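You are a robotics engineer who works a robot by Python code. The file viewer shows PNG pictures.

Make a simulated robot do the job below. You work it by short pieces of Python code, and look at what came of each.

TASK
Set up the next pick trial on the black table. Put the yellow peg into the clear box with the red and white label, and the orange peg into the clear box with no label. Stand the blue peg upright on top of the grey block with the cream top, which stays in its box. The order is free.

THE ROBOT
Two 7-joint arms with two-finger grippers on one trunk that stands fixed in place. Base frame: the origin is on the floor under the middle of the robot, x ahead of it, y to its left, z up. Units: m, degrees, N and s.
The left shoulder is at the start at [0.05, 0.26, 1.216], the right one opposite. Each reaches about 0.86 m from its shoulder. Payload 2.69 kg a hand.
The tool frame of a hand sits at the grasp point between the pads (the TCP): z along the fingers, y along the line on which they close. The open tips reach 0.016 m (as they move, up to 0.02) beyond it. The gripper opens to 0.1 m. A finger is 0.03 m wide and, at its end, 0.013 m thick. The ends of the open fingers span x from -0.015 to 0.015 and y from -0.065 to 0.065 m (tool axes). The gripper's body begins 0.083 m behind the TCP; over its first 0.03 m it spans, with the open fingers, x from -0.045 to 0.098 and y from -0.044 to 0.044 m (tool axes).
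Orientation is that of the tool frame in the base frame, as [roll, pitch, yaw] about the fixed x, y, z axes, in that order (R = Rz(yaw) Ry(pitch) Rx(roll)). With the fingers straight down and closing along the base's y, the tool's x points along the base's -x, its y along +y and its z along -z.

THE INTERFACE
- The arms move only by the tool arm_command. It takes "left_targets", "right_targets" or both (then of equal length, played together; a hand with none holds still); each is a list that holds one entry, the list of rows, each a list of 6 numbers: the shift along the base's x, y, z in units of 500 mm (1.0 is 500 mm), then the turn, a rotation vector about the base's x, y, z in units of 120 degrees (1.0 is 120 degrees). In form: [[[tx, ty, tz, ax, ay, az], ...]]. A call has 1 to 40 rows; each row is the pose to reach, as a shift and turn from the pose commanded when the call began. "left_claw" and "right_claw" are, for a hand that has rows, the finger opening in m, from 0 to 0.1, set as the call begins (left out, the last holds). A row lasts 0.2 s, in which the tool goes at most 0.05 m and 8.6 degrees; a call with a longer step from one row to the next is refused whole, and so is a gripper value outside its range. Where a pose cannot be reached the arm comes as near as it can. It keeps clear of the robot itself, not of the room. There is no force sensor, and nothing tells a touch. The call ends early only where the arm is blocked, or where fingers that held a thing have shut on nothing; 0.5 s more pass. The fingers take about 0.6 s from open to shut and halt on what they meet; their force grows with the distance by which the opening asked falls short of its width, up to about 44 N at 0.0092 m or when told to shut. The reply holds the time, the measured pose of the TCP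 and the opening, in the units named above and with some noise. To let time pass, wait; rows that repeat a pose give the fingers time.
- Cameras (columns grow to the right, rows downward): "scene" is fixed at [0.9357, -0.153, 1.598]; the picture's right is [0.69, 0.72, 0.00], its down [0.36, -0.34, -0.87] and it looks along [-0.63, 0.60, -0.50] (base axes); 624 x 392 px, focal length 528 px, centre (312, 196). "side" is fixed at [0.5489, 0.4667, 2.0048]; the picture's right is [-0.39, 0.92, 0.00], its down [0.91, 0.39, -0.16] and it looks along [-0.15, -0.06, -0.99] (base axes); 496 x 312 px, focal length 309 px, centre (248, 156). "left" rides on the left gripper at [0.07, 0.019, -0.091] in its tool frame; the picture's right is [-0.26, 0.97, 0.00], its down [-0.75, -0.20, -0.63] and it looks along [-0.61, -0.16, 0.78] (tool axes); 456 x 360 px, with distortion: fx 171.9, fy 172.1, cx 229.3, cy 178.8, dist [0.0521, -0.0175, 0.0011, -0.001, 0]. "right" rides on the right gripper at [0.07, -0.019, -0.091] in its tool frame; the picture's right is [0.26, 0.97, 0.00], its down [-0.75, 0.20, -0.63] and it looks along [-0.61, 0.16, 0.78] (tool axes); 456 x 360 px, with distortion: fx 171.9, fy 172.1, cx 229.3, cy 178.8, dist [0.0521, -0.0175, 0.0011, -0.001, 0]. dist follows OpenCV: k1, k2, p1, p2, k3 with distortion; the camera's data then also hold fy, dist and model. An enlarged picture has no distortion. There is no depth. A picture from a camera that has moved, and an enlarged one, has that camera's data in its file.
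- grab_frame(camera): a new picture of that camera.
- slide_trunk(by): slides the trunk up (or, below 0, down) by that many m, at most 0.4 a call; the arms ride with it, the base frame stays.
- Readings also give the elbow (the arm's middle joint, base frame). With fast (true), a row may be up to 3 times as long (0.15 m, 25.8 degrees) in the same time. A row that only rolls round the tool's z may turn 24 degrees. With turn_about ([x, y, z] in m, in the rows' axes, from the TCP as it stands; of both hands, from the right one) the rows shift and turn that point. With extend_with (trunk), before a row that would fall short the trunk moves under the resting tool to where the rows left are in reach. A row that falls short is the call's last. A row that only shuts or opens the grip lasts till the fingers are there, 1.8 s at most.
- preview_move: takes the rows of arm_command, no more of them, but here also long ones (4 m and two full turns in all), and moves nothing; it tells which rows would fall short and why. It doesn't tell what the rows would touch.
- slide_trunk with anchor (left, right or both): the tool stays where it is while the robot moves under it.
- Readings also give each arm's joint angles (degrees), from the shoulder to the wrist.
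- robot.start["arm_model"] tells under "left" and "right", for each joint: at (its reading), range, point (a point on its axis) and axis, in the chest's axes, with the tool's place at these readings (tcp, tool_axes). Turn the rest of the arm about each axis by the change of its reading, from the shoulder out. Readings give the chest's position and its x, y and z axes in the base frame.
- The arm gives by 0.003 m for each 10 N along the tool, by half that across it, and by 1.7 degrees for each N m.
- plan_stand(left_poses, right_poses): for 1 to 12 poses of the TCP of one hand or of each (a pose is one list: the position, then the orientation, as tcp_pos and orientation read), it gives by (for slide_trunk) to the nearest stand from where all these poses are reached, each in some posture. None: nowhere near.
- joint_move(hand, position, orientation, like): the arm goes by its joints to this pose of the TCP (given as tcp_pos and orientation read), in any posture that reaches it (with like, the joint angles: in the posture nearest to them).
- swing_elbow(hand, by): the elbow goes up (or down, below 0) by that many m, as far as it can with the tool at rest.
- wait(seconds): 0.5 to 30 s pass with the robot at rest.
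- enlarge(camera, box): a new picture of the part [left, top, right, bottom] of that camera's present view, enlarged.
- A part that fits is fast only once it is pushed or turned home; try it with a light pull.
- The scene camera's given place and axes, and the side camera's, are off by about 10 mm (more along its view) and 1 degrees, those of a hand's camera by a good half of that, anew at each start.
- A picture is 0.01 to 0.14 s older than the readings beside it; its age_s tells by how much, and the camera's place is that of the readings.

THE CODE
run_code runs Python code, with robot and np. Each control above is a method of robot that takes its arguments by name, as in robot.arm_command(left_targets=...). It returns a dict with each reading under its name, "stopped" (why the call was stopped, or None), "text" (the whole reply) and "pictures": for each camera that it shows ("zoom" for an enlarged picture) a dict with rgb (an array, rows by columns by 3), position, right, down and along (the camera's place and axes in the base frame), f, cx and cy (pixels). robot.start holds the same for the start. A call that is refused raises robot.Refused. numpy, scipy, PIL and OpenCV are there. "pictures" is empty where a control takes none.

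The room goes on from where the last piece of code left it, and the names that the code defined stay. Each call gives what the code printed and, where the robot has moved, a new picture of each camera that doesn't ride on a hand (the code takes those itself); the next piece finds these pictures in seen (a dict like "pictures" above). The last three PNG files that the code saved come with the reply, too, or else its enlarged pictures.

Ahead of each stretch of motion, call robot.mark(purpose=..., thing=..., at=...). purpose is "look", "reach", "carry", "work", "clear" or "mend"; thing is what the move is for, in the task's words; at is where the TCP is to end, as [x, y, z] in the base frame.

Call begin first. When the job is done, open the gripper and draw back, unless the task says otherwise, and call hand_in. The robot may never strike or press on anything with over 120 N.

Request:
begin()

```text
The code runs in /workdir/runs/start0.
clock: 0.0
left_tcp_pos: [0.3151, 0.3957, 1.2212]
left_orientation: [-180.0, 0.1, -179.9]
left_finger_gap: 0.1002
left_joint angles: [11.9, 118.7, 12.6, 119.3, 127.1, -96.2, 31.6]
left_elbow: [0.0395, 0.5468, 1.3791]
right_tcp_pos: [0.3077, 0.0099, 1.2645]
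right_orientation: [179.9, 0.0, 180.0]
right_finger_gap: 0.1002
right_joint angles: [120.9, 10.4, -75.6, 99.5, -55.9, 102.4, -83.0]
right_elbow: [0.3332, -0.3028, 1.3873]
trunk travel left (down, up): [-0.274, 0.048]
chest position: [-0.0001, -0.001, 1.2163]
chest axes: [[1.0, 0.0, 0.0], [0.0, 1.0, 0.0], [0.0, 0.0, 1.0]]
at 0 s; pictures: scene, side
```

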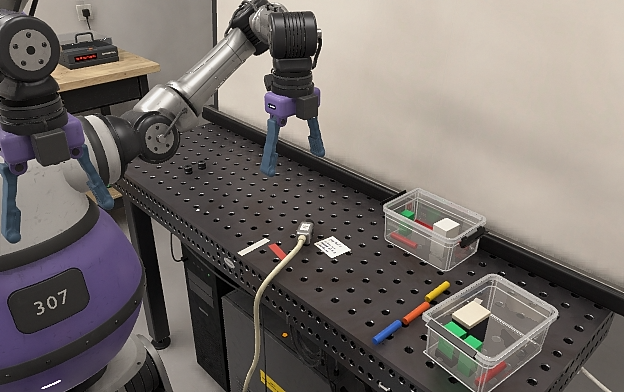

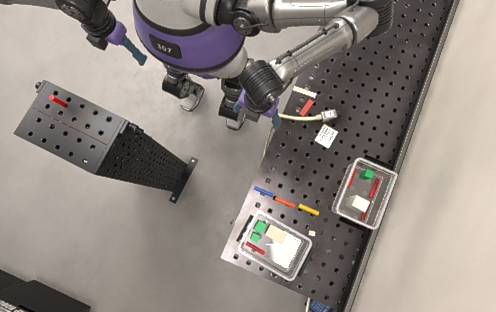

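```python
print(robot.start.keys())
print(robot.start['text'])
print(robot.start['arm_model'])
from PIL import Image
def sv(p,n): Image.fromarray(p['rgb']).save(n)
z1=robot.enlarge(camera='scene',box=[360,170,510,290])['pictures']['zoom']
z2=robot.enlarge(camera='scene',box=[360,260,570,392])['pictures']['zoom']
z3=robot.enlarge(camera='side',box=[220,140,420,300])['pictures']['zoom']
for z in (z1,z2,z3): print({k:(v if k!='rgb' else v.shape) for k,v in z.items()})
```

```text
dict_keys(['stopped', 'text', 'clock', 'left_tcp_pos', 'left_orientation', 'left_finger_gap', 'left_joint angles', 'left_elbow', 'right_tcp_pos', 'right_orientation', 'right_finger_gap', 'right_joint angles', 'right_elbow', 'trunk travel left (down, up)', 'chest position', 'chest axes', 'pictures', 'arm_model'])
clock: 0.0
left_tcp_pos: [0.3151, 0.3957, 1.2212]
left_orientation: [-180.0, 0.1, -179.9]
left_finger_gap: 0.1002
left_joint angles: [11.9, 118.7, 12.6, 119.3, 127.1, -96.2, 31.6]
left_elbow: [0.0395, 0.5468, 1.3791]
right_tcp_pos: [0.3077, 0.0099, 1.2645]
right_orientation: [179.9, 0.0, 180.0]
right_finger_gap: 0.1002
right_joint angles: [120.9, 10.4, -75.6, 99.5, -55.9, 102.4, -83.0]
right_elbow: [0.3332, -0.3028, 1.3873]
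trunk travel left (down, up): [-0.274, 0.048]
chest position: [-0.0001, -0.001, 1.2163]
chest axes: [[1.0, 0.0, 0.0], [0.0, 1.0, 0.0], [0.0, 0.0, 1.0]]
{'left': {'at': [11.93, 118.68, 12.57, 119.26, 127.07, -96.23, 31.63], 'range': [[-66.0, 170.0], [-23.0, 147.0], [-147.0, 147.0], [2.0, 144.0], [-164.0, 164.0], [-115.0, 115.0], [-172.0, 172.0]], 'point': [[0.05, 0.1914, 0.0], [0.05, 0.26, 0.0], [0.0402, 0.3469, 0.0465], [0.0356, 0.5474, 0.1627], [0.1295, 0.5085, 0.1859], [0.3139, 0.3953, 0.2097], [0.3139, 0.3953, 0.1547]], 'axis': [[0.0, -1.0, 0.0], [0.9784, 0.0, 0.2067], [0.0992, -0.8773, -0.4695], [0.39, 0.4684, -0.7928], [-0.8471, 0.52, -0.1095], [-0.5231, -0.8523, -0.0004], [-0.0011, 0.0001, 1.0]], 'slides': [False, False, False, False, False, False, False], 'tcp': [0.3141, 0.3953, 0.0047], 'tool_axes': [[-1.0, -0.0016, -0.0011], [-0.0016, 1.0, -0.0001], [0.0011, -0.0001, -1.0]]}, 'right': {'at': [120.88, 10.4, -75.57, 99.54, -55.89, 102.4, -83.05], 'range': [[-66.0, 170.0], [-23.0, 147.0], [-147.0, 147.0], [2.0, 144.0], [-164.0, 164.0], [-115.0, 115.0], [-172.0, 172.0]], 'point': [[0.05, -0.1914, 0.0], [0.05, -0.26, 0.0], [0.1336, -0.2779, 0.05], [0.329, -0.3005, 0.1727], [0.3336, -0.2017, 0.2057], [0.3079, 0.0092, 0.2527], [0.308, 0.0093, 0.1977]], 'axis': [[0.0, -1.0, 0.0], [0.5132, 0.0, -0.8582], [0.8441, -0.1805, 0.5048], [-0.5357, -0.2452, 0.8081], [-0.1181, 0.9693, 0.2158], [-0.9927, -0.1208, -0.0008], [0.0006, 0.0011, -1.0]], 'slides': [False, False, False, False, False, False, False], 'tcp': [0.3081, 0.0095, 0.0477], 'tool_axes': [[-1.0, 0.0002, -0.0006], [0.0002, 1.0, 0.0011], [0.0006, 0.0011, -1.0]]}}
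{'position': array([ 0.9357, -0.153 ,  1.598 ]), 'right': array([0.6916, 0.7223, 0.    ]), 'down': array([ 0.3598, -0.3445, -0.8671]), 'along': array([-0.6263,  0.5997, -0.4982]), 'f': 1723.5, 'cx': -89.8, 'cy': 84.9, 'age_s': 0.024, 'rgb': (392, 624, 3)}
{'position': array([ 0.9357, -0.153 ,  1.598 ]), 'right': array([0.6916, 0.7223, 0.    ]), 'down': array([ 0.3598, -0.3445, -0.8671]), 'along': array([-0.6263,  0.5997, -0.4982]), 'f': 1566.8, 'cx': -142.4, 'cy': -190.1, 'age_s': 0.024, 'rgb': (392, 624, 3)}
{'position': array([0.5489, 0.4667, 2.0048]), 'right': array([-0.3924,  0.9198,  0.    ]), 'down': array([ 0.9083,  0.3874, -0.1579]), 'along': array([-0.1452, -0.062 , -0.9875]), 'f': 602.4, 'cx': 107.6, 'cy': 31.2, 'age_s': 0.044, 'rgb': (312, 496, 3)}
at 0 s; pictures: 002_zoom.png, 003_zoom.png, 004_zoom.png
```

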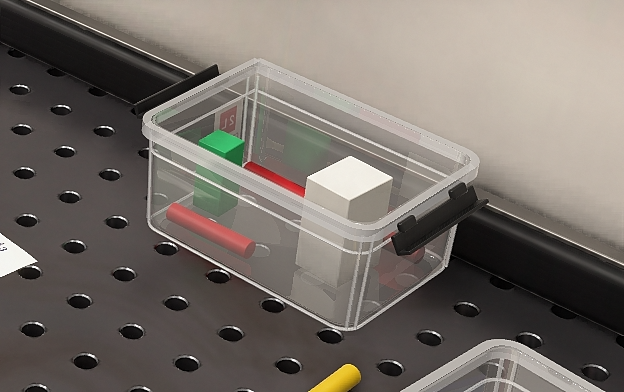

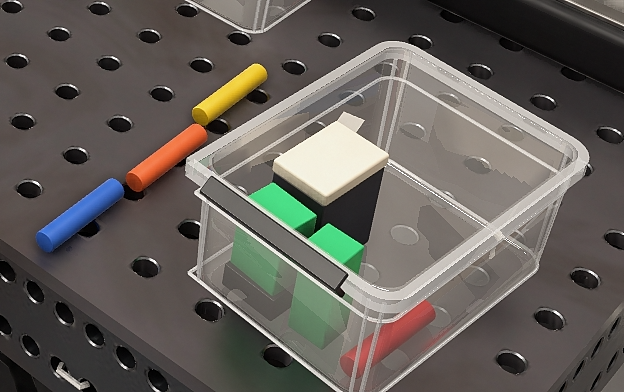

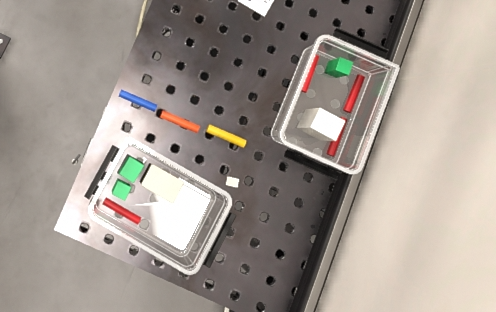

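```python
Z={}
Z['sc_pegs']=robot.enlarge(camera='scene',box=[360,275,470,350])['pictures']['zoom']
Z['si_pegs']=robot.enlarge(camera='side',box=[244,175,334,231])['pictures']['zoom']
Z['si_B']=robot.enlarge(camera='side',box=[215,200,345,285])['pictures']['zoom']
```

```text
at 0 s; pictures: 005_zoom.png, 006_zoom.png, 007_zoom.png
```

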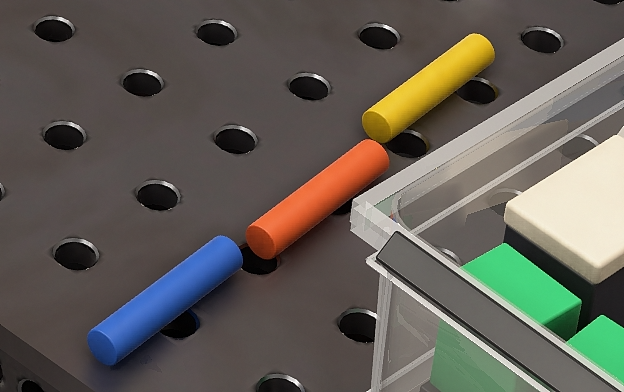

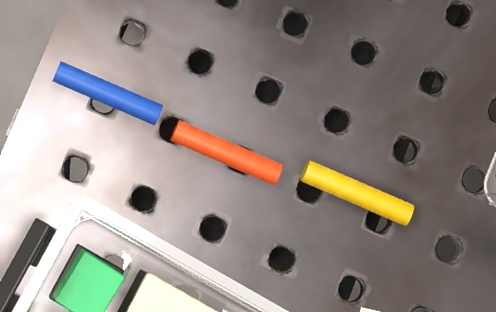

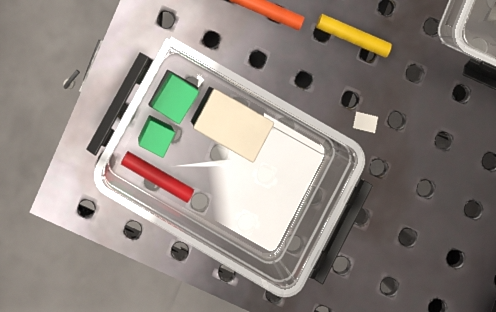

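```python
Z['si_A']=robot.enlarge(camera='side',box=[305,150,435,235])['pictures']['zoom']
L0=robot.grab_frame(camera='left')['pictures']['left']
R0=robot.grab_frame(camera='right')['pictures']['right']
sv(Z['si_A'],'a.png'); sv(L0,'l.png'); sv(R0,'r.png')
print({k:(v if k!='rgb' else v.shape) for k,v in L0.items()})
```

```text
{'position': array([0.245 , 0.416 , 1.3137]), 'right': array([0.2563, 0.9666, 0.0016]), 'down': array([ 0.7496, -0.1997,  0.631 ]), 'along': array([ 0.6102, -0.1605, -0.7758]), 'f': 171.9, 'cx': 229.3, 'cy': 178.8, 'fy': 172.1, 'dist': array([ 0.0521, -0.0175,  0.0011, -0.001 ,  0.    ]), 'model': 'radial', 'age_s': 0.028, 'rgb': (360, 456, 3)}
at 0 s; pictures: a.png, l.png, r.png
```

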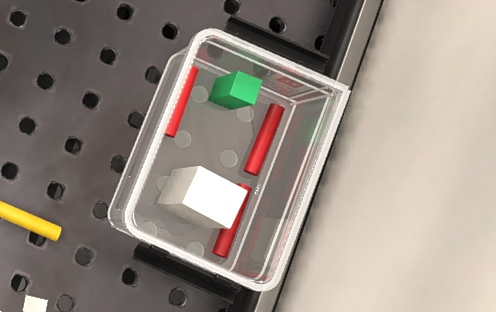

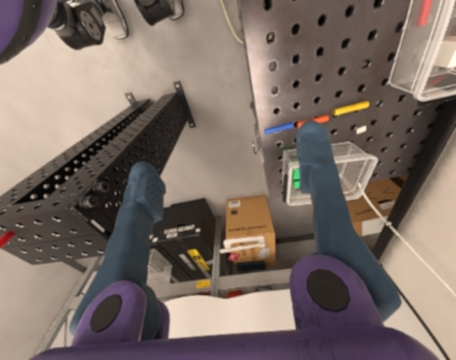

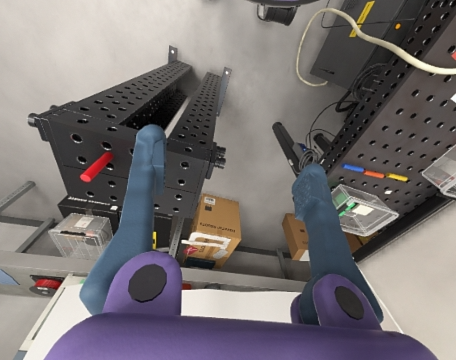

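```python
import cv2
from scipy.spatial.transform import Rotation as Rot
from scipy.optimize import least_squares
np.set_printoptions(precision=4,suppress=True,linewidth=160)
def ray(p,u,v):
    if 'dist' in p:
        K=np.array([[p['f'],0,p['cx']],[0,p['fy'],p['cy']],[0,0,1]])
        x,y=cv2.undistortPoints(np.array([[[u,v]]],float),K,np.array(p['dist']))[0,0]
    else:
        x=(u-p['cx'])/p['f'];y=(v-p['cy'])/p['f']
    d=p['right']*x+p['down']*y+p['along']
    return np.array(p['position']),d/np.linalg.norm(d)
def tri(*obs):
    A=np.zeros((3,3));b=np.zeros(3);rs=[]
    for p,u,v in obs:
        o,d=ray(p,u,v);M=np.eye(3)-np.outer(d,d);A+=M;b+=M@o;rs.append((o,M))
    X=np.linalg.solve(A,b)
    return X,[round(float(np.linalg.norm(M@(X-o))),4) for o,M in rs]
def onz(p,u,v,z):
    o,d=ray(p,u,v);return o+d*(z-o[2])/d[2]
def proj(p,X):
    r=np.array(X)-p['position'];x=r@p['right']/(r@p['along']);y=r@p['down']/(r@p['along'])
    if 'dist' in p:
        k1,k2,p1,p2,k3=p['dist'];r2=x*x+y*y;s=1+k1*r2+k2*r2*r2
        x,y=x*s+2*p1*x*y+p2*(r2+2*x*x),y*s+p1*(r2+2*y*y)+2*p2*x*y
    return np.array([x*p['f']+p['cx'],y*p.get('fy',p['f'])+p['cy']]).T
sc=Z['sc_pegs'];si=Z['si_pegs']
for n,a,b in [('b0',(102,346),(57,72)),('b1',(228,253),(161,115)),('o0',(261,241),(175,131)),('o1',(376,157),(281,174)),('y0',(377,124),(305,172)),('y1',(481,50),(411,215))]:
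    print(n,tri((sc,*a),(si,*b)))
Z['l0']=robot.enlarge(camera='left',box=[250,80,400,210])['pictures']['zoom']
Z['r0']=robot.enlarge(camera='right',box=[320,145,430,240])['pictures']['zoom']
Z['sc_l']=robot.enlarge(camera='scene',box=[230,85,350,185])['pictures']['zoom']
print({k:(v if k!='rgb' else v.shape) for k,v in Z['l0'].items()})
```

```text
b0 (array([0.4767, 0.4613, 0.8338]), [0.0028, 0.0028])
b1 (array([0.4757, 0.5385, 0.8296]), [0.0025, 0.0025])
o0 (array([0.4821, 0.5512, 0.8319]), [0.0026, 0.0026])
o1 (array([0.4808, 0.6296, 0.8266]), [0.0019, 0.0019])
y0 (array([0.4725, 0.643 , 0.8309]), [0.003, 0.003])
y1 (array([0.4713, 0.7212, 0.8252]), [0.0023, 0.0023])
{'position': array([0.245 , 0.416 , 1.3137]), 'right': array([0.2563, 0.9666, 0.0016]), 'down': array([ 0.7496, -0.1997,  0.631 ]), 'along': array([ 0.6102, -0.1605, -0.7758]), 'f': 481.5, 'cx': -32.8, 'cy': 272.6, 'age_s': 0.028, 'rgb': (360, 456, 3)}
at 0 s; pictures: 011_zoom.png, 012_zoom.png, 013_zoom.png
```

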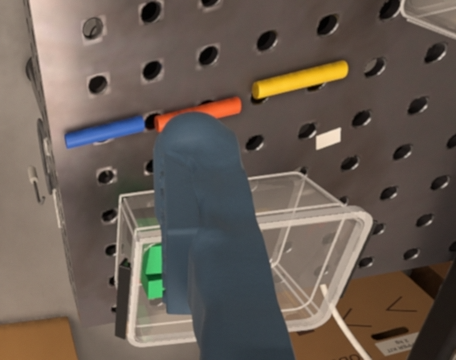

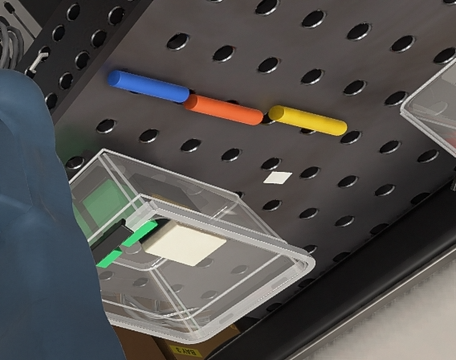

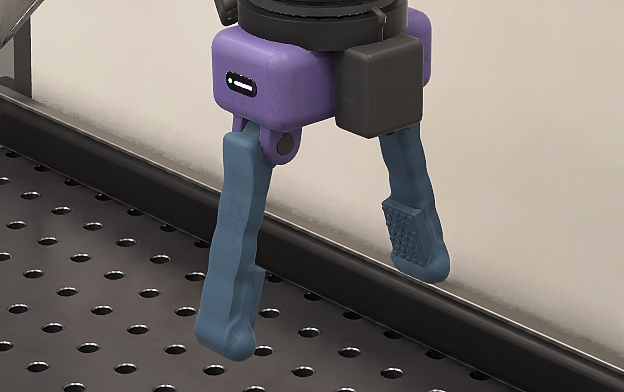

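```python
def mosaic(cam,box,s=4):
    # stitched enlarged view as one pinhole picture
    base=robot.grab_frame(camera=cam)['pictures'][cam]
    H,W=base['rgb'].shape[:2]
    tw,th=W//s,H//s
    l,t,r,b=box
    f=base['f']*s
    out=np.zeros(((b-t)*s,(r-l)*s,3),np.uint8)
    cx=(base['cx']-l)*s; cy=(base['cy']-t)*s
    xs=list(range(l,r,tw-8)); ys=list(range(t,b,th-8))
    for y in ys:
        for x in xs:
            x0=min(x,W-tw);y0=min(y,H-th)
            z=robot.enlarge(camera=cam,box=[x0,y0,x0+tw,y0+th])['pictures']['zoom']
            k=f/z['f']
            M=np.array([[k,0,cx-k*z['cx']],[0,k,cy-k*z['cy']]])
            w=cv2.warpAffine(z['rgb'],M,out.shape[1::-1])
            m=cv2.warpAffine(np.full(z['rgb'].shape[:2],255,np.uint8),M,out.shape[1::-1])==255
            out[m]=w[m]
    return dict(rgb=out,position=z['position'],right=z['right'],down=z['down'],along=z['along'],f=f,cx=cx,cy=cy)
Msc=mosaic('scene',[220,170,624,392],4)
Msi=mosaic('side',[210,90,430,312],4)
sv(Msc,'a.png');sv(Msi,'b.png')
print(robot.grab_frame(camera='side')['text'])
```

```text
taken
at 0 s; pictures: a.png, b.png
```

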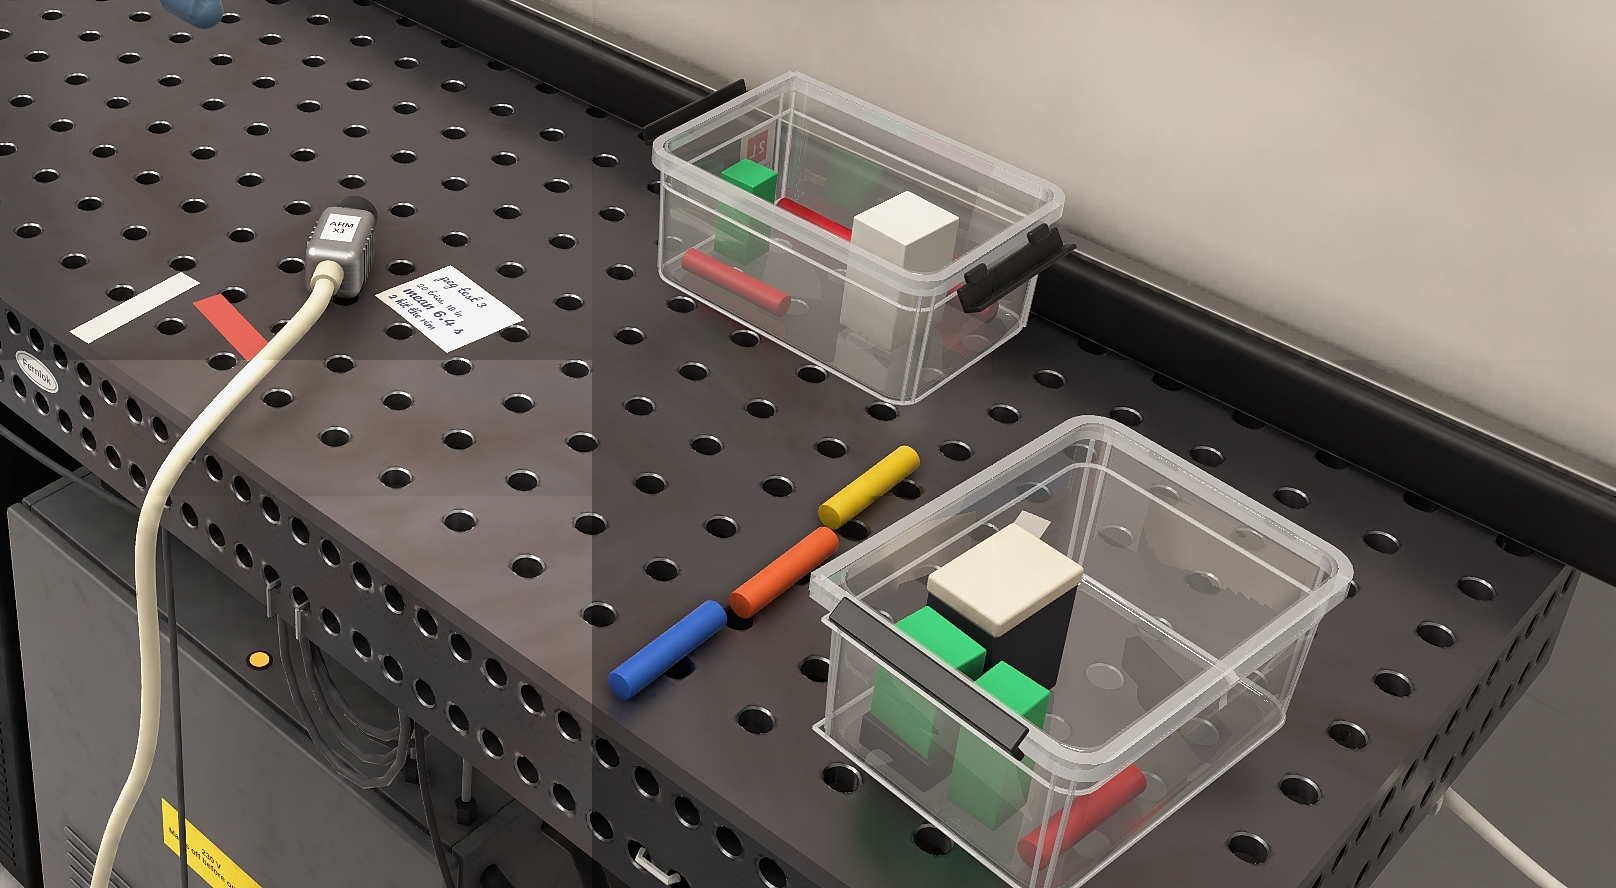

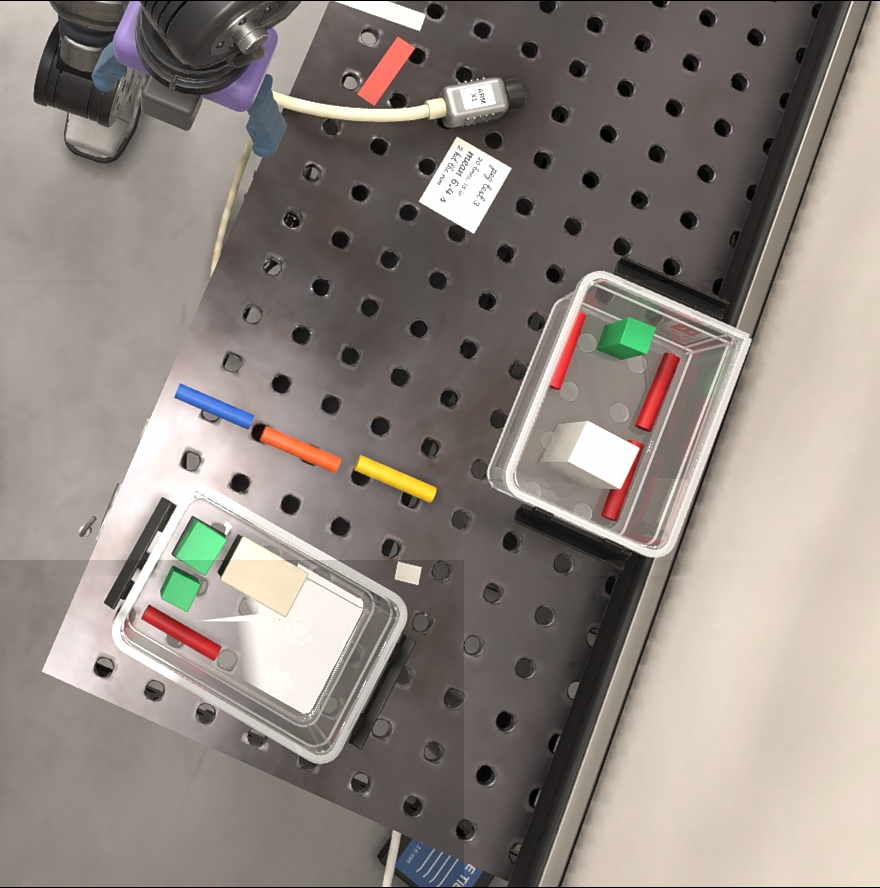

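```python
def rectify(p,z,x0=0.1,x1=0.8,y0=0.4,y1=1.0,s=1500):
    xs=np.arange(x0,x1,1/s);ys=np.arange(y0,y1,1/s)
    X,Y=np.meshgrid(xs,ys,indexing='ij')
    P=np.stack([X.ravel(),Y.ravel(),np.full(X.size,z)],1)
    uv=proj(p,P).reshape(X.shape+(2,)).astype(np.float32)
    bad=((P-p['position'])@p['along']<0.02).reshape(X.shape)
    uv[bad]=-10
    return cv2.remap(p['rgb'],uv[...,0]-0.5,uv[...,1]-0.5,cv2.INTER_LINEAR)
Z['l1']=robot.enlarge(camera='left',box=[245,0,435,150])['pictures']['zoom']
Z['r1']=robot.enlarge(camera='right',box=[330,100,456,200])['pictures']['zoom']
ims=[rectify(p,0.822,s=1000) for p in (Msc,Msi,Z['l1'],Z['r1'])]
for im in ims:
    for k in range(0,700,100): cv2.line(im,(0,k),(600,k),(0,255,255),1); cv2.line(im,(k,0),(k,700),(0,255,255),1)
Image.fromarray(np.vstack([np.hstack(ims[:2]),np.hstack(ims[2:])])).save('a.png')
```

```text
at 0 s; pictures: a.png
```

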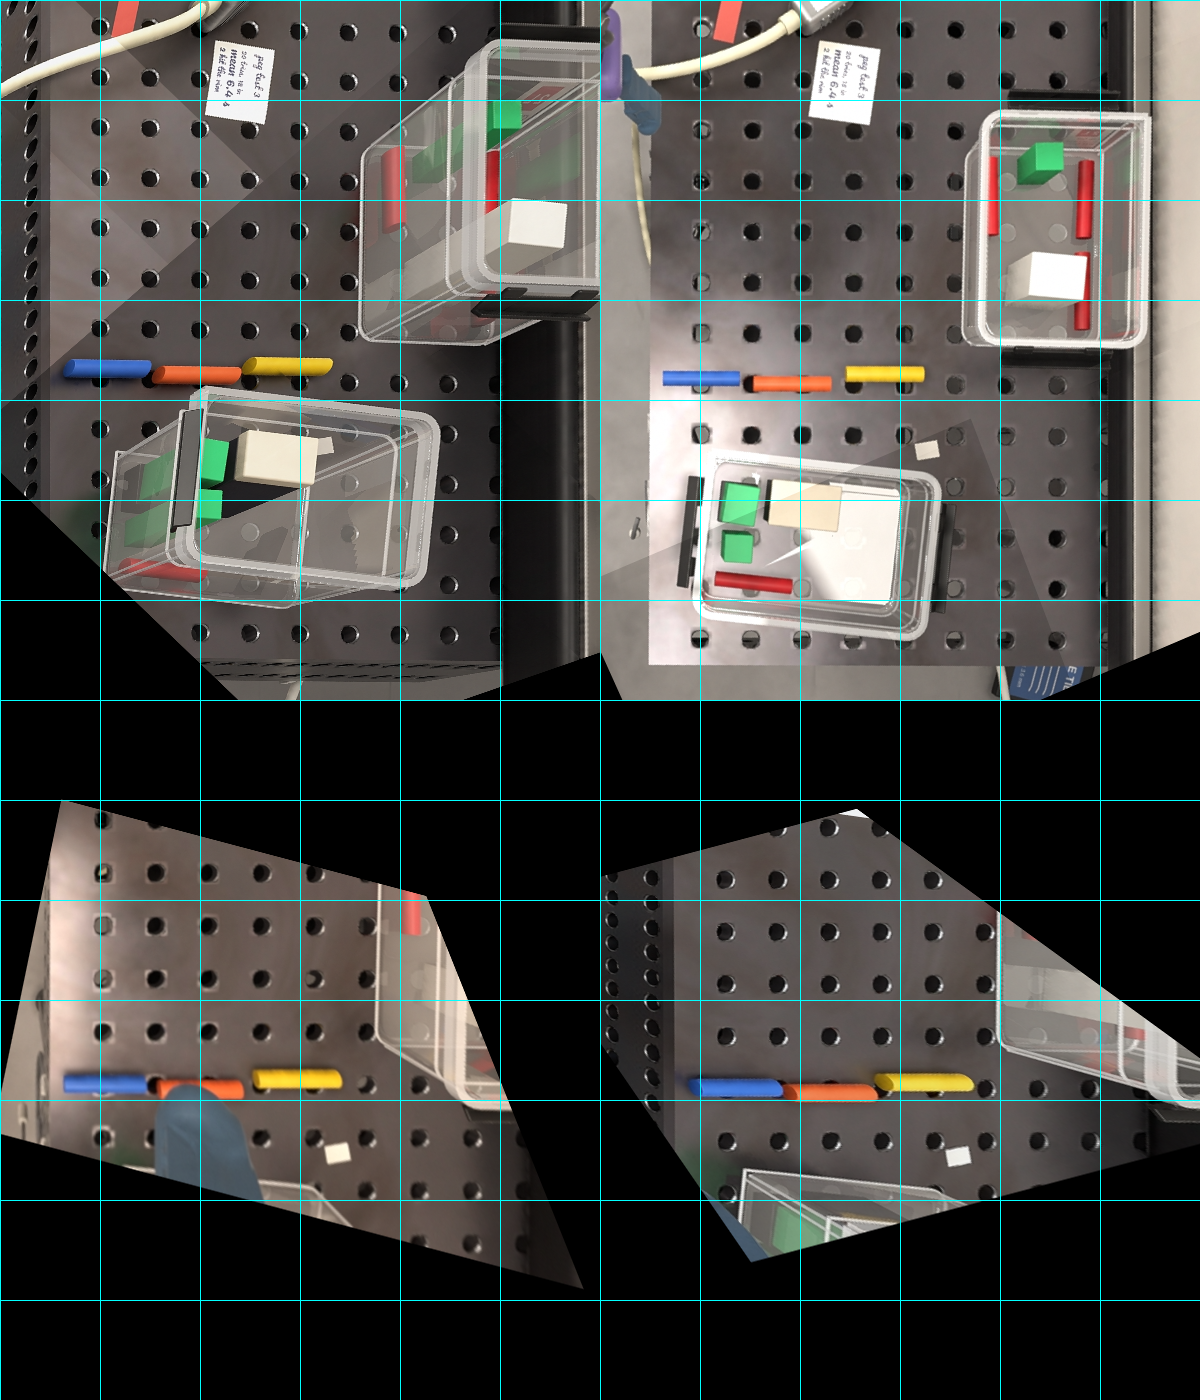

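```python
def holes(p,z,x0=0.1,x1=0.8,y0=0.45,y1=0.9,thr=0.6,rad=0.0085,s=2000):
    im=rectify(p,z,x0,x1,y0,y1,s); g=im.astype(np.float32).mean(2)
    valid=(im.sum(2)>0).astype(np.uint8); valid=cv2.morphologyEx(valid,cv2.MORPH_CLOSE,np.ones((41,41)))
    R=int(0.016*s);yy,xx=np.mgrid[-R:R+1,-R:R+1];rr=np.hypot(xx,yy)/s
    T=np.clip((rr-rad)/0.001+0.5,0,1).astype(np.float32)
    # distance from the local background: bright chamfer and dark bore both count as hole
    bg=cv2.medianBlur(g.astype(np.uint8),91).astype(np.float32)
    d=-np.clip(np.abs(g-bg)/(0.35*bg+3),0,1)
    c=cv2.matchTemplate(d,T,cv2.TM_CCOEFF_NORMED)
    mx=cv2.dilate(c,np.ones((51,51)))
    out=[]
    for i,j in zip(*np.where((c==mx)&(c>thr))):
        if valid[i:i+2*R+1,j:j+2*R+1].min()==0: continue
        out.append([x0+(i+R)/s,y0+(j+R)/s,z,c[i,j]])
    return np.array(out),im
HO={}
ims=[]
for n,p,z,o,pit in [('sc',Msc,0.822,(0.482,0.5),0.0501),('si',Msi,0.822,(0.484,0.501),0.0505),('l',Z['l1'],0.822,(0.485,0.503),0.0528),('r',Z['r1'],0.822,(0.489,0.526),0.052)]:
    h,im=holes(p,z,thr=0.75)
    ij=np.round((h[:,:2]-o)/pit); e=np.linalg.norm(h[:,:2]-o-ij*pit,axis=1); k=e<0.006
    HO[n]=(p,ij[k],proj(p,h[k,:3])); print(n,len(h),k.sum())
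    for q in h[k]: cv2.circle(im,(int((q[1]-0.45)*2000),int((q[0]-0.1)*2000)),19,(0,255,0),1)
    ims.append(im[:1000])
Image.fromarray(np.hstack(ims[:2])).save('a.png');Image.fromarray(np.hstack(ims[2:])).save('b.png')
def adj(p,d):
    # d: shift in camera axes (3), turn in camera axes (3, rad)
    B=np.stack([p['right'],p['down'],p['along']],1)
    U,_,Vt=np.linalg.svd(B);B=U@Vt
    q=dict(p);q['position']=p['position']+B@d[:3]
    B2=B@Rot.from_rotvec(d[3:6]).as_matrix()
    q['right'],q['down'],q['along']=B2.T
    return q
def grid(g,ij):
    c,s=np.cos(g[3]),np.sin(g[3])
    return np.stack([g[0]+g[4]*(c*ij[:,0]-s*ij[:,1]),g[1]+g[4]*(s*ij[:,0]+c*ij[:,1]),np.full(len(ij),g[2])],1)
def res(v,fixp=False):
    g=v[:5];r=[]
    for k,n in enumerate(HO):
        d=v[5+6*k:11+6*k];p,ij,uv=HO[n]
        r.append(((proj(adj(p,d),grid(g,ij))-uv)/1.0).ravel())
        m=1 if k<2 else 0.6
        r.append(d/(m*np.array([.006,.006,.012,.01,.01,.01])))
    r.append([(g[4]-0.05)/(1e-5 if fixp else 0.003)])
    return np.concatenate(r)
for fp in (False,True):
    s=least_squares(res,np.r_[0.48,0.5,0.83,0,0.05,np.zeros(24)],args=(fp,),x_scale=0.01)
    print(s.x[:5],s.cost);print(s.x[5:].reshape(4,6)*[1000,1000,1000,57.3,57.3,57.3]);print(np.sqrt(np.diag(np.linalg.inv(s.jac.T@s.jac)))[:5])
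```

```text
sc 46 46
si 48 48
l 24 24
r 28 28
[ 0.4736  0.4997  0.8465 -0.003   0.0498] 21.734202541695517
[[-2.2738 -1.7401  4.0947  0.8584 -0.0125 -0.3532]
 [ 1.2073 -3.31    1.1933  0.36    0.1744 -0.0619]
 [ 2.6852  0.9714  5.5645  0.1741  0.1175 -0.0019]
 [-1.8962 -0.3562 -1.2763  0.3138  0.1262  0.1777]]
[0.0032 0.0034 0.005  0.0033 0.0004]
[ 0.474   0.5007  0.8448 -0.0031  0.05  ] 21.837386326032483
[[-1.8896 -1.4928  1.4492  0.858  -0.0077 -0.3511]
 [ 1.4402 -3.0037 -1.3923  0.3481  0.1942 -0.0587]
 [ 3.2162  0.6265  5.2606  0.1953  0.1252  0.0075]
 [-2.4757 -0.7036 -1.9139  0.317   0.1193  0.1756]]
[0.0031 0.0025 0.0033 0.0033 0.    ]
at 0 s; pictures: a.png, b.png
```

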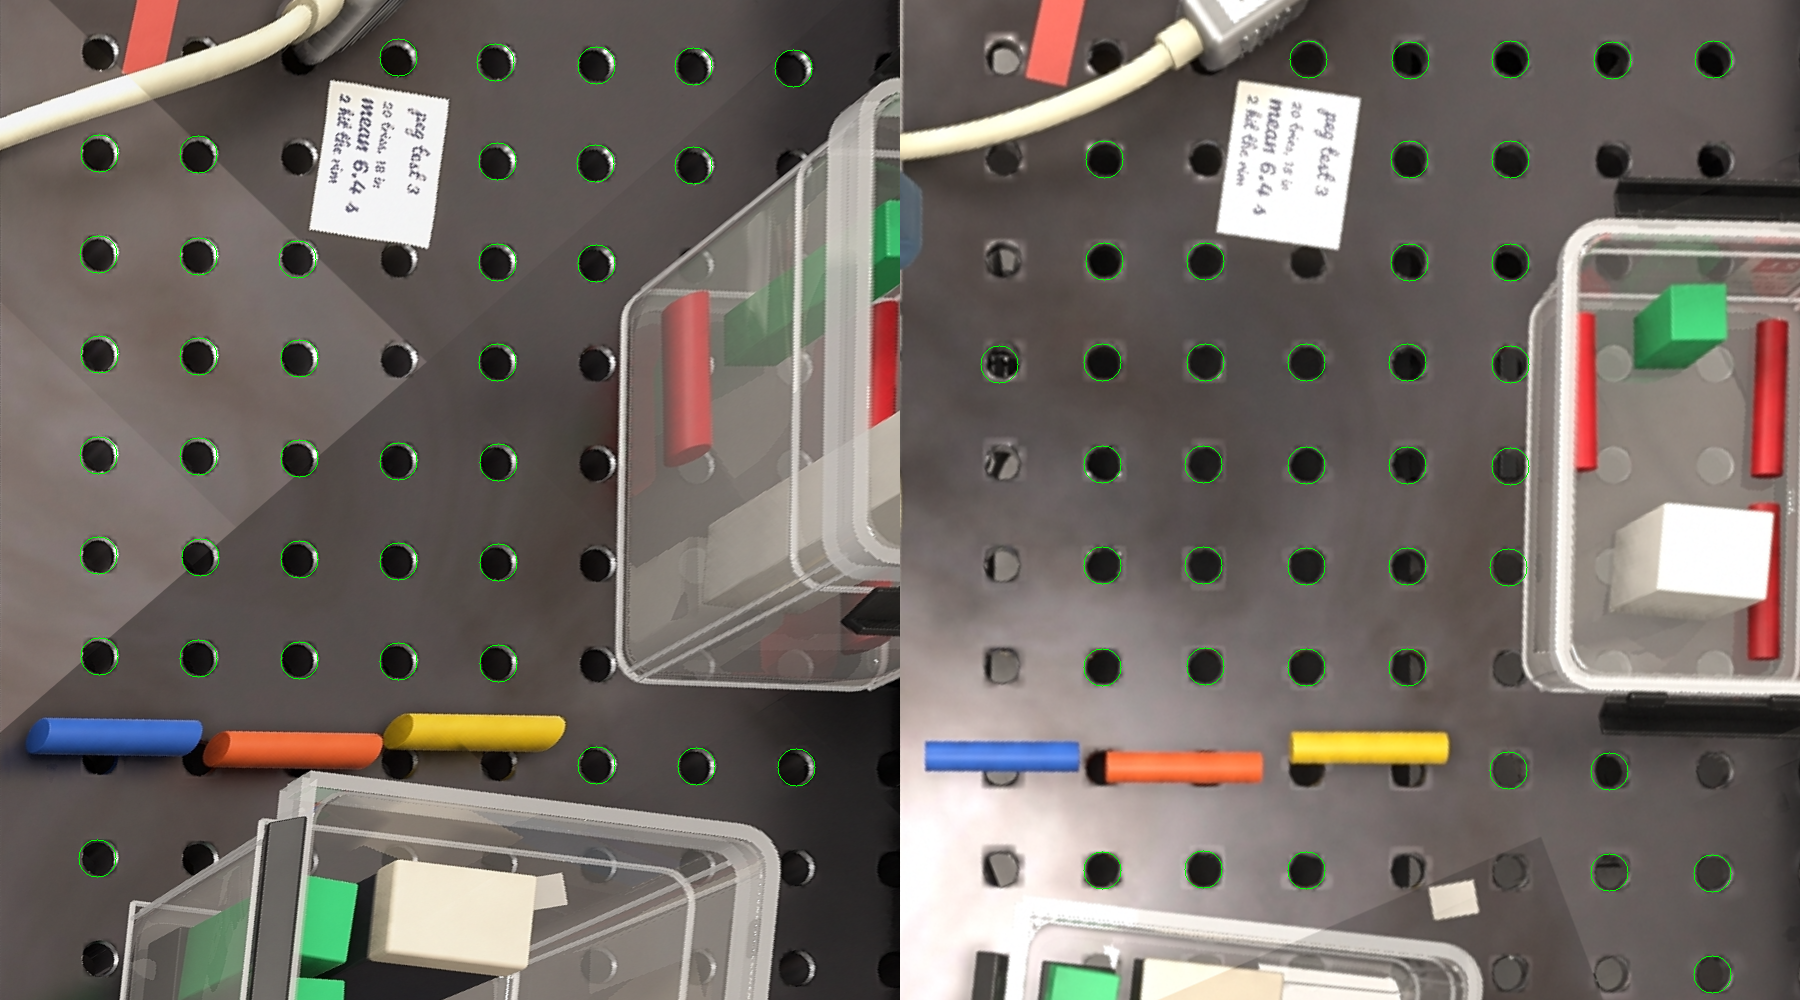

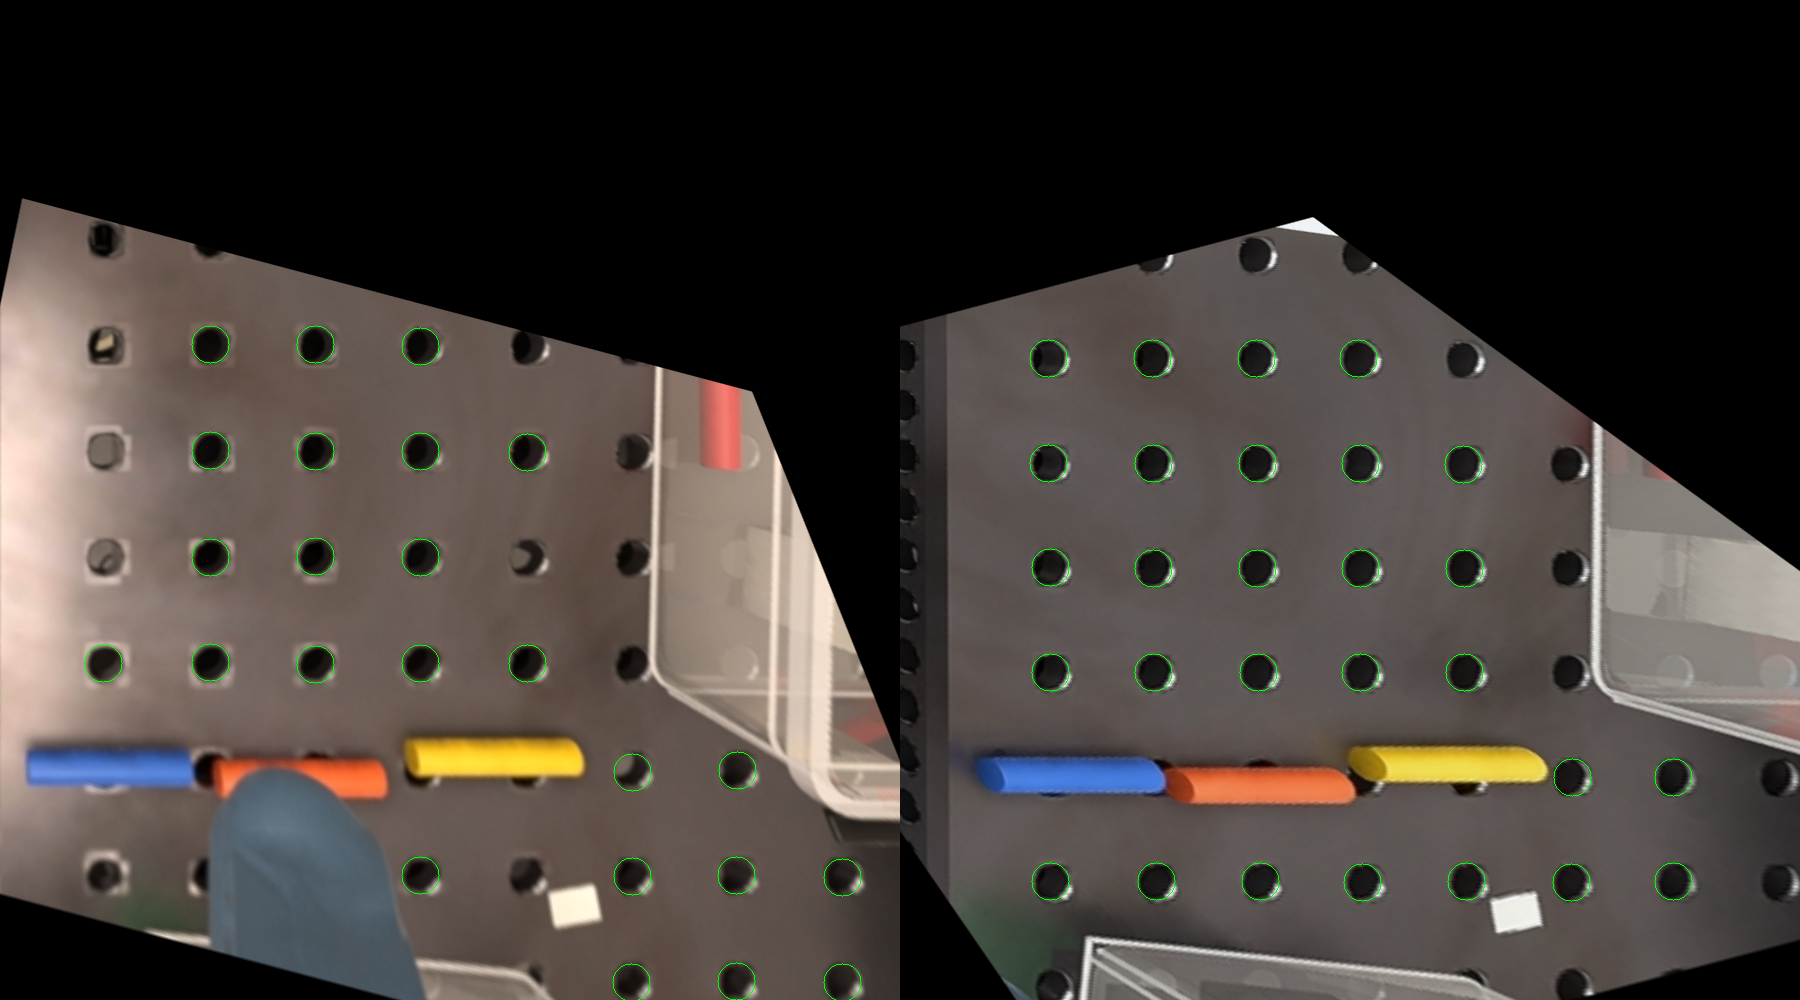

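```python
G=s.x[:5].copy();D=dict(zip(['scene','side','left','right'],s.x[5:].reshape(4,6).copy()))
def measure():
    a=adj(Z['sc_pegs'],D['scene']);b=adj(Z['si_pegs'],D['side'])
    for n,u,v in [('b0',(102,346),(57,72)),('b1',(228,253),(161,115)),('o0',(261,241),(175,131)),('o1',(376,157),(281,174)),('y0',(377,124),(305,172)),('y1',(481,50),(411,215))]:
        print(n,tri((a,*u),(b,*v)))
    a=adj(Msc,D['scene']);b=adj(Msi,D['side'])
    for n,u,v in [('cream -x-y',(929,574),(243,537)),('cream -x+y',(1014,523),(308,573)),('cream +x+y',(1083,567),(286,617)),('cream +x-y',(998,623),(221,580)),
      ('white -x-y',(853,217),(584,421)),('white -x+y',(907,191),(640,449)),('white +x+y',(959,218),(621,490)),('white +x-y',(905,246),(567,462)),
      ('greenA -x-y',(721,172),(627,318)),('greenA +x+y',(777,172),(644,348)),('greenA +x-y',(747,186),(616,336)),
      ('greenB1 -x+y',(927,606),(227,536)),('greenB1 +x+y',(985,646),(208,574)),('greenB2 -x+y',(1002,661),(200,585)),('greenB2 +x+y',(1050,691),(186,613)),
      ('redB 0',(1033,855),(144,612)),('redB 1',(1134,778),(219,653)),('redA 0',(690,259),(583,315)),('redA 1',(783,304),(553,386)),
      ('rimB -x-y',(812,574),(196,489)),('rimB -x+y',(1092,415),(405,601)),('rimB +x+y',(1352,565),(334,762)),('rimB +x-y',(1080,768),(113,637)),
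      ('rimA -x-y',(654,146),(592,272)),('rimA -x+y',(795,72),(751,338)),('rimA +x+y',(1064,195),(664,556)),('rimA +x-y',(934,284),(505,487))]:
        print(n,tri((a,*u),(b,*v)))
measure()
def gridim(p,z,x0,x1,y0,y1,s=3000,step=0.02):
    im=rectify(p,z,x0,x1,y0,y1,s).copy();ov=im.copy()
    for x in np.arange(np.ceil(x0/step-1e-6)*step,x1,step):
        k=int(round((x-x0)*s));cv2.line(ov,(0,k),(im.shape[1],k),(0,255,255),1);cv2.putText(im,'%.2f'%x,(0,k-2),0,0.4,(255,255,0),1);cv2.putText(ov,'%.2f'%x,(0,k-2),0,0.4,(255,255,0),1)
    for y in np.arange(np.ceil(y0/step-1e-6)*step,y1,step):
        k=int(round((y-y0)*s));cv2.line(ov,(k,0),(k,im.shape[0]),(0,255,255),1);cv2.putText(im,'%.2f'%y,(k+2,12),0,0.4,(255,255,0),1);cv2.putText(ov,'%.2f'%y,(k+2,12),0,0.4,(255,255,0),1)
    return cv2.addWeighted(im,0.65,ov,0.35,0)
Image.fromarray(gridim(adj(Msi,D['side']),0.855,0.18,0.74,0.44,0.96,2000)).save('a.png')
```

```text
b0 (array([0.4685, 0.4639, 0.853 ]), [0.0004, 0.0004])
b1 (array([0.4677, 0.5399, 0.8505]), [0.0, 0.0])
o0 (array([0.474 , 0.5524, 0.853 ]), [0.0001, 0.0001])
o1 (array([0.4729, 0.6293, 0.8496]), [0.0006, 0.0006])
y0 (array([0.4647, 0.6424, 0.8541]), [0.0005, 0.0005])
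y1 (array([0.4636, 0.7189, 0.8504]), [0.0002, 0.0002])
cream -x-y (array([0.5664, 0.5645, 0.9257]), [0.0001, 0.0001])
cream -x+y (array([0.5729, 0.6274, 0.9241]), [0.0006, 0.0006])
cream +x+y (array([0.6132, 0.6234, 0.9244]), [0.0002, 0.0002])
cream +x-y (array([0.6064, 0.5608, 0.9245]), [0.0004, 0.0004])
white -x-y (array([0.3591, 0.7988, 0.9281]), [0.0001, 0.0001])
white -x+y (array([0.3619, 0.8524, 0.9252]), [0.0004, 0.0004])
white +x+y (array([0.4012, 0.8489, 0.9252]), [0.0005, 0.0005])
white +x-y (array([0.3973, 0.7977, 0.926 ]), [0.0005, 0.0005])
greenA -x-y (array([0.2543, 0.8087, 0.9097]), [0.0003, 0.0003])
greenA +x+y (array([0.2763, 0.8331, 0.9098]), [0.0026, 0.0026])
greenA +x-y (array([0.2749, 0.8059, 0.9098]), [0.0014, 0.0014])
greenB1 -x+y (array([0.5725, 0.553 , 0.9174]), [0.0015, 0.0015])
greenB1 +x+y (array([0.6071, 0.5495, 0.9184]), [0.0002, 0.0002])
greenB2 -x+y (array([0.6179, 0.5465, 0.9187]), [0.0001, 0.0001])
greenB2 +x+y (array([0.6436, 0.5443, 0.9203]), [0.0004, 0.0004])
redB 0 (array([0.6639, 0.5139, 0.8574]), [0.0002, 0.0002])
redB 1 (array([0.6708, 0.5902, 0.8545]), [0.0005, 0.0005])
redA 0 (array([0.2525, 0.7873, 0.8522]), [0.0006, 0.0006])
redA 1 (array([0.3278, 0.7833, 0.8569]), [0.0001, 0.0001])
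rimB -x-y (array([0.5419, 0.5093, 0.9427]), [0.0035, 0.0035])
rimB -x+y (array([0.5631, 0.7087, 0.9417]), [0.0022, 0.0022])
rimB +x+y (array([0.7042, 0.7015, 0.9369]), [0.0001, 0.0001])
rimB +x-y (array([0.6835, 0.4944, 0.9397]), [0.0005, 0.0005])
rimA -x-y (array([0.2376, 0.7573, 0.9423]), [0.0006, 0.0006])
rimA -x+y (array([0.237 , 0.9043, 0.9403]), [0.0002, 0.0002])
rimA +x+y (array([0.441 , 0.8958, 0.9396]), [0.0001, 0.0001])
rimA +x-y (array([0.4417, 0.7526, 0.9419]), [0.0016, 0.0016])
at 0 s; pictures: a.png
```

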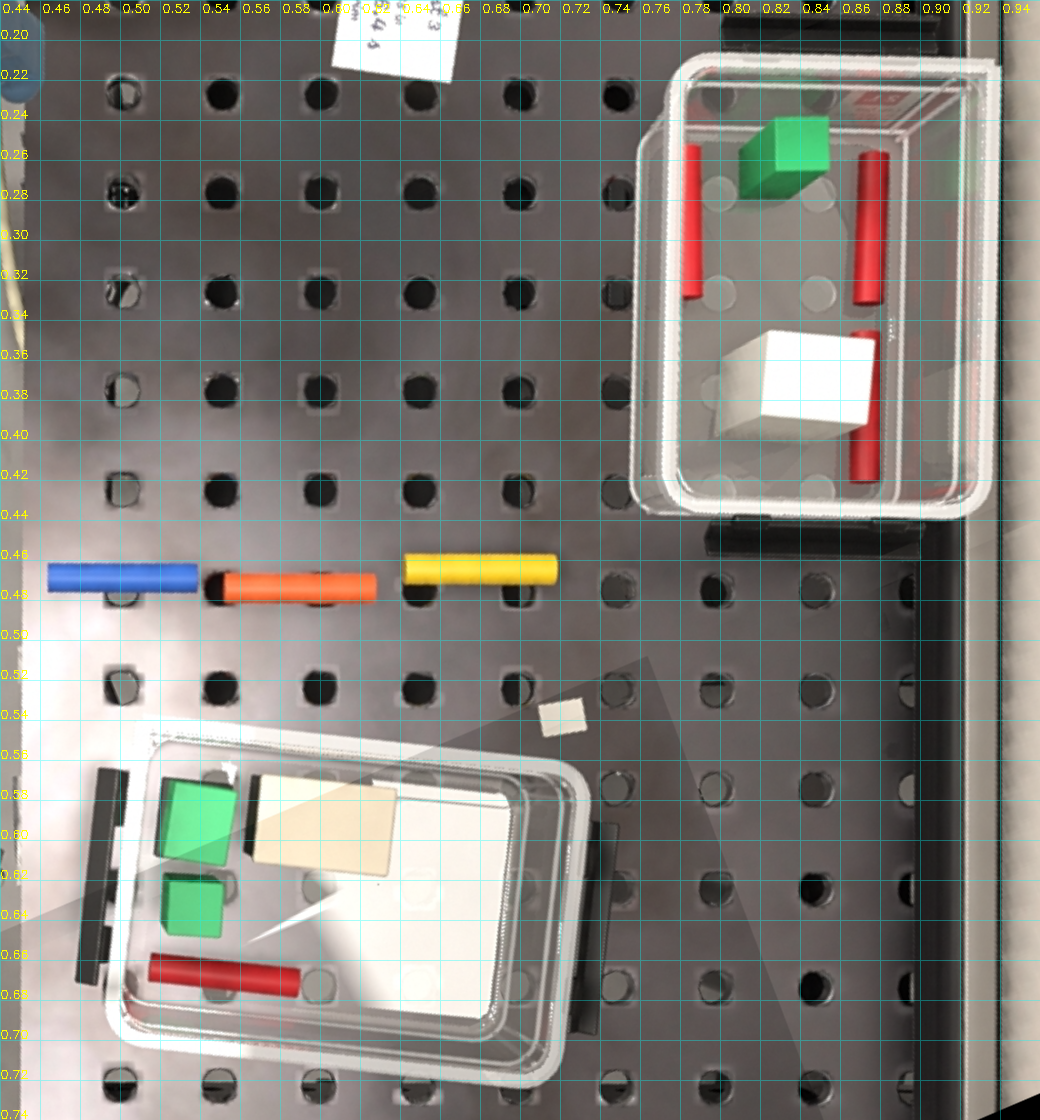

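```python
Z['f1']=robot.enlarge(camera='scene',box=[242,113,346,179])['pictures']['zoom']
Z['f2']=robot.enlarge(camera='scene',box=[0,150,150,245])['pictures']['zoom']
Z['f3']=robot.enlarge(camera='left',box=[90,100,370,320])['pictures']['zoom']
def toolR(o): return Rot.from_euler('xyz',o,degrees=True).as_matrix()
def draw(p,pts,k=2,col=(255,0,0)):
    im=cv2.resize(p['rgb'],None,fx=k,fy=k,interpolation=cv2.INTER_CUBIC)
    for X in pts:
        u=proj(p,X)*k;cv2.circle(im,(int(u[0]),int(u[1])),2,col,-1)
    return im
pts=[[x,y,z] for x in(-.015,.015) for y in (-.065,-.05,.05,.065) for z in (0,.016)]
Tl=np.array(robot.start['left_tcp_pos']);Rl=toolR(robot.start['left_orientation'])
Tr=np.array(robot.start['right_tcp_pos']);Rr=toolR(robot.start['right_orientation'])
Image.fromarray(draw(adj(Z['f1'],D['scene']),[Tl+Rl@p for p in pts])).save('a.png')
Image.fromarray(draw(adj(Z['f2'],D['scene']),[Tr+Rr@p for p in pts])).save('b.png')
Image.fromarray(draw(adj(Z['f3'],D['left']),[Tl+Rl@p for p in pts],3)).save('c.png')
```

```text
at 0 s; pictures: a.png, b.png, c.png
```

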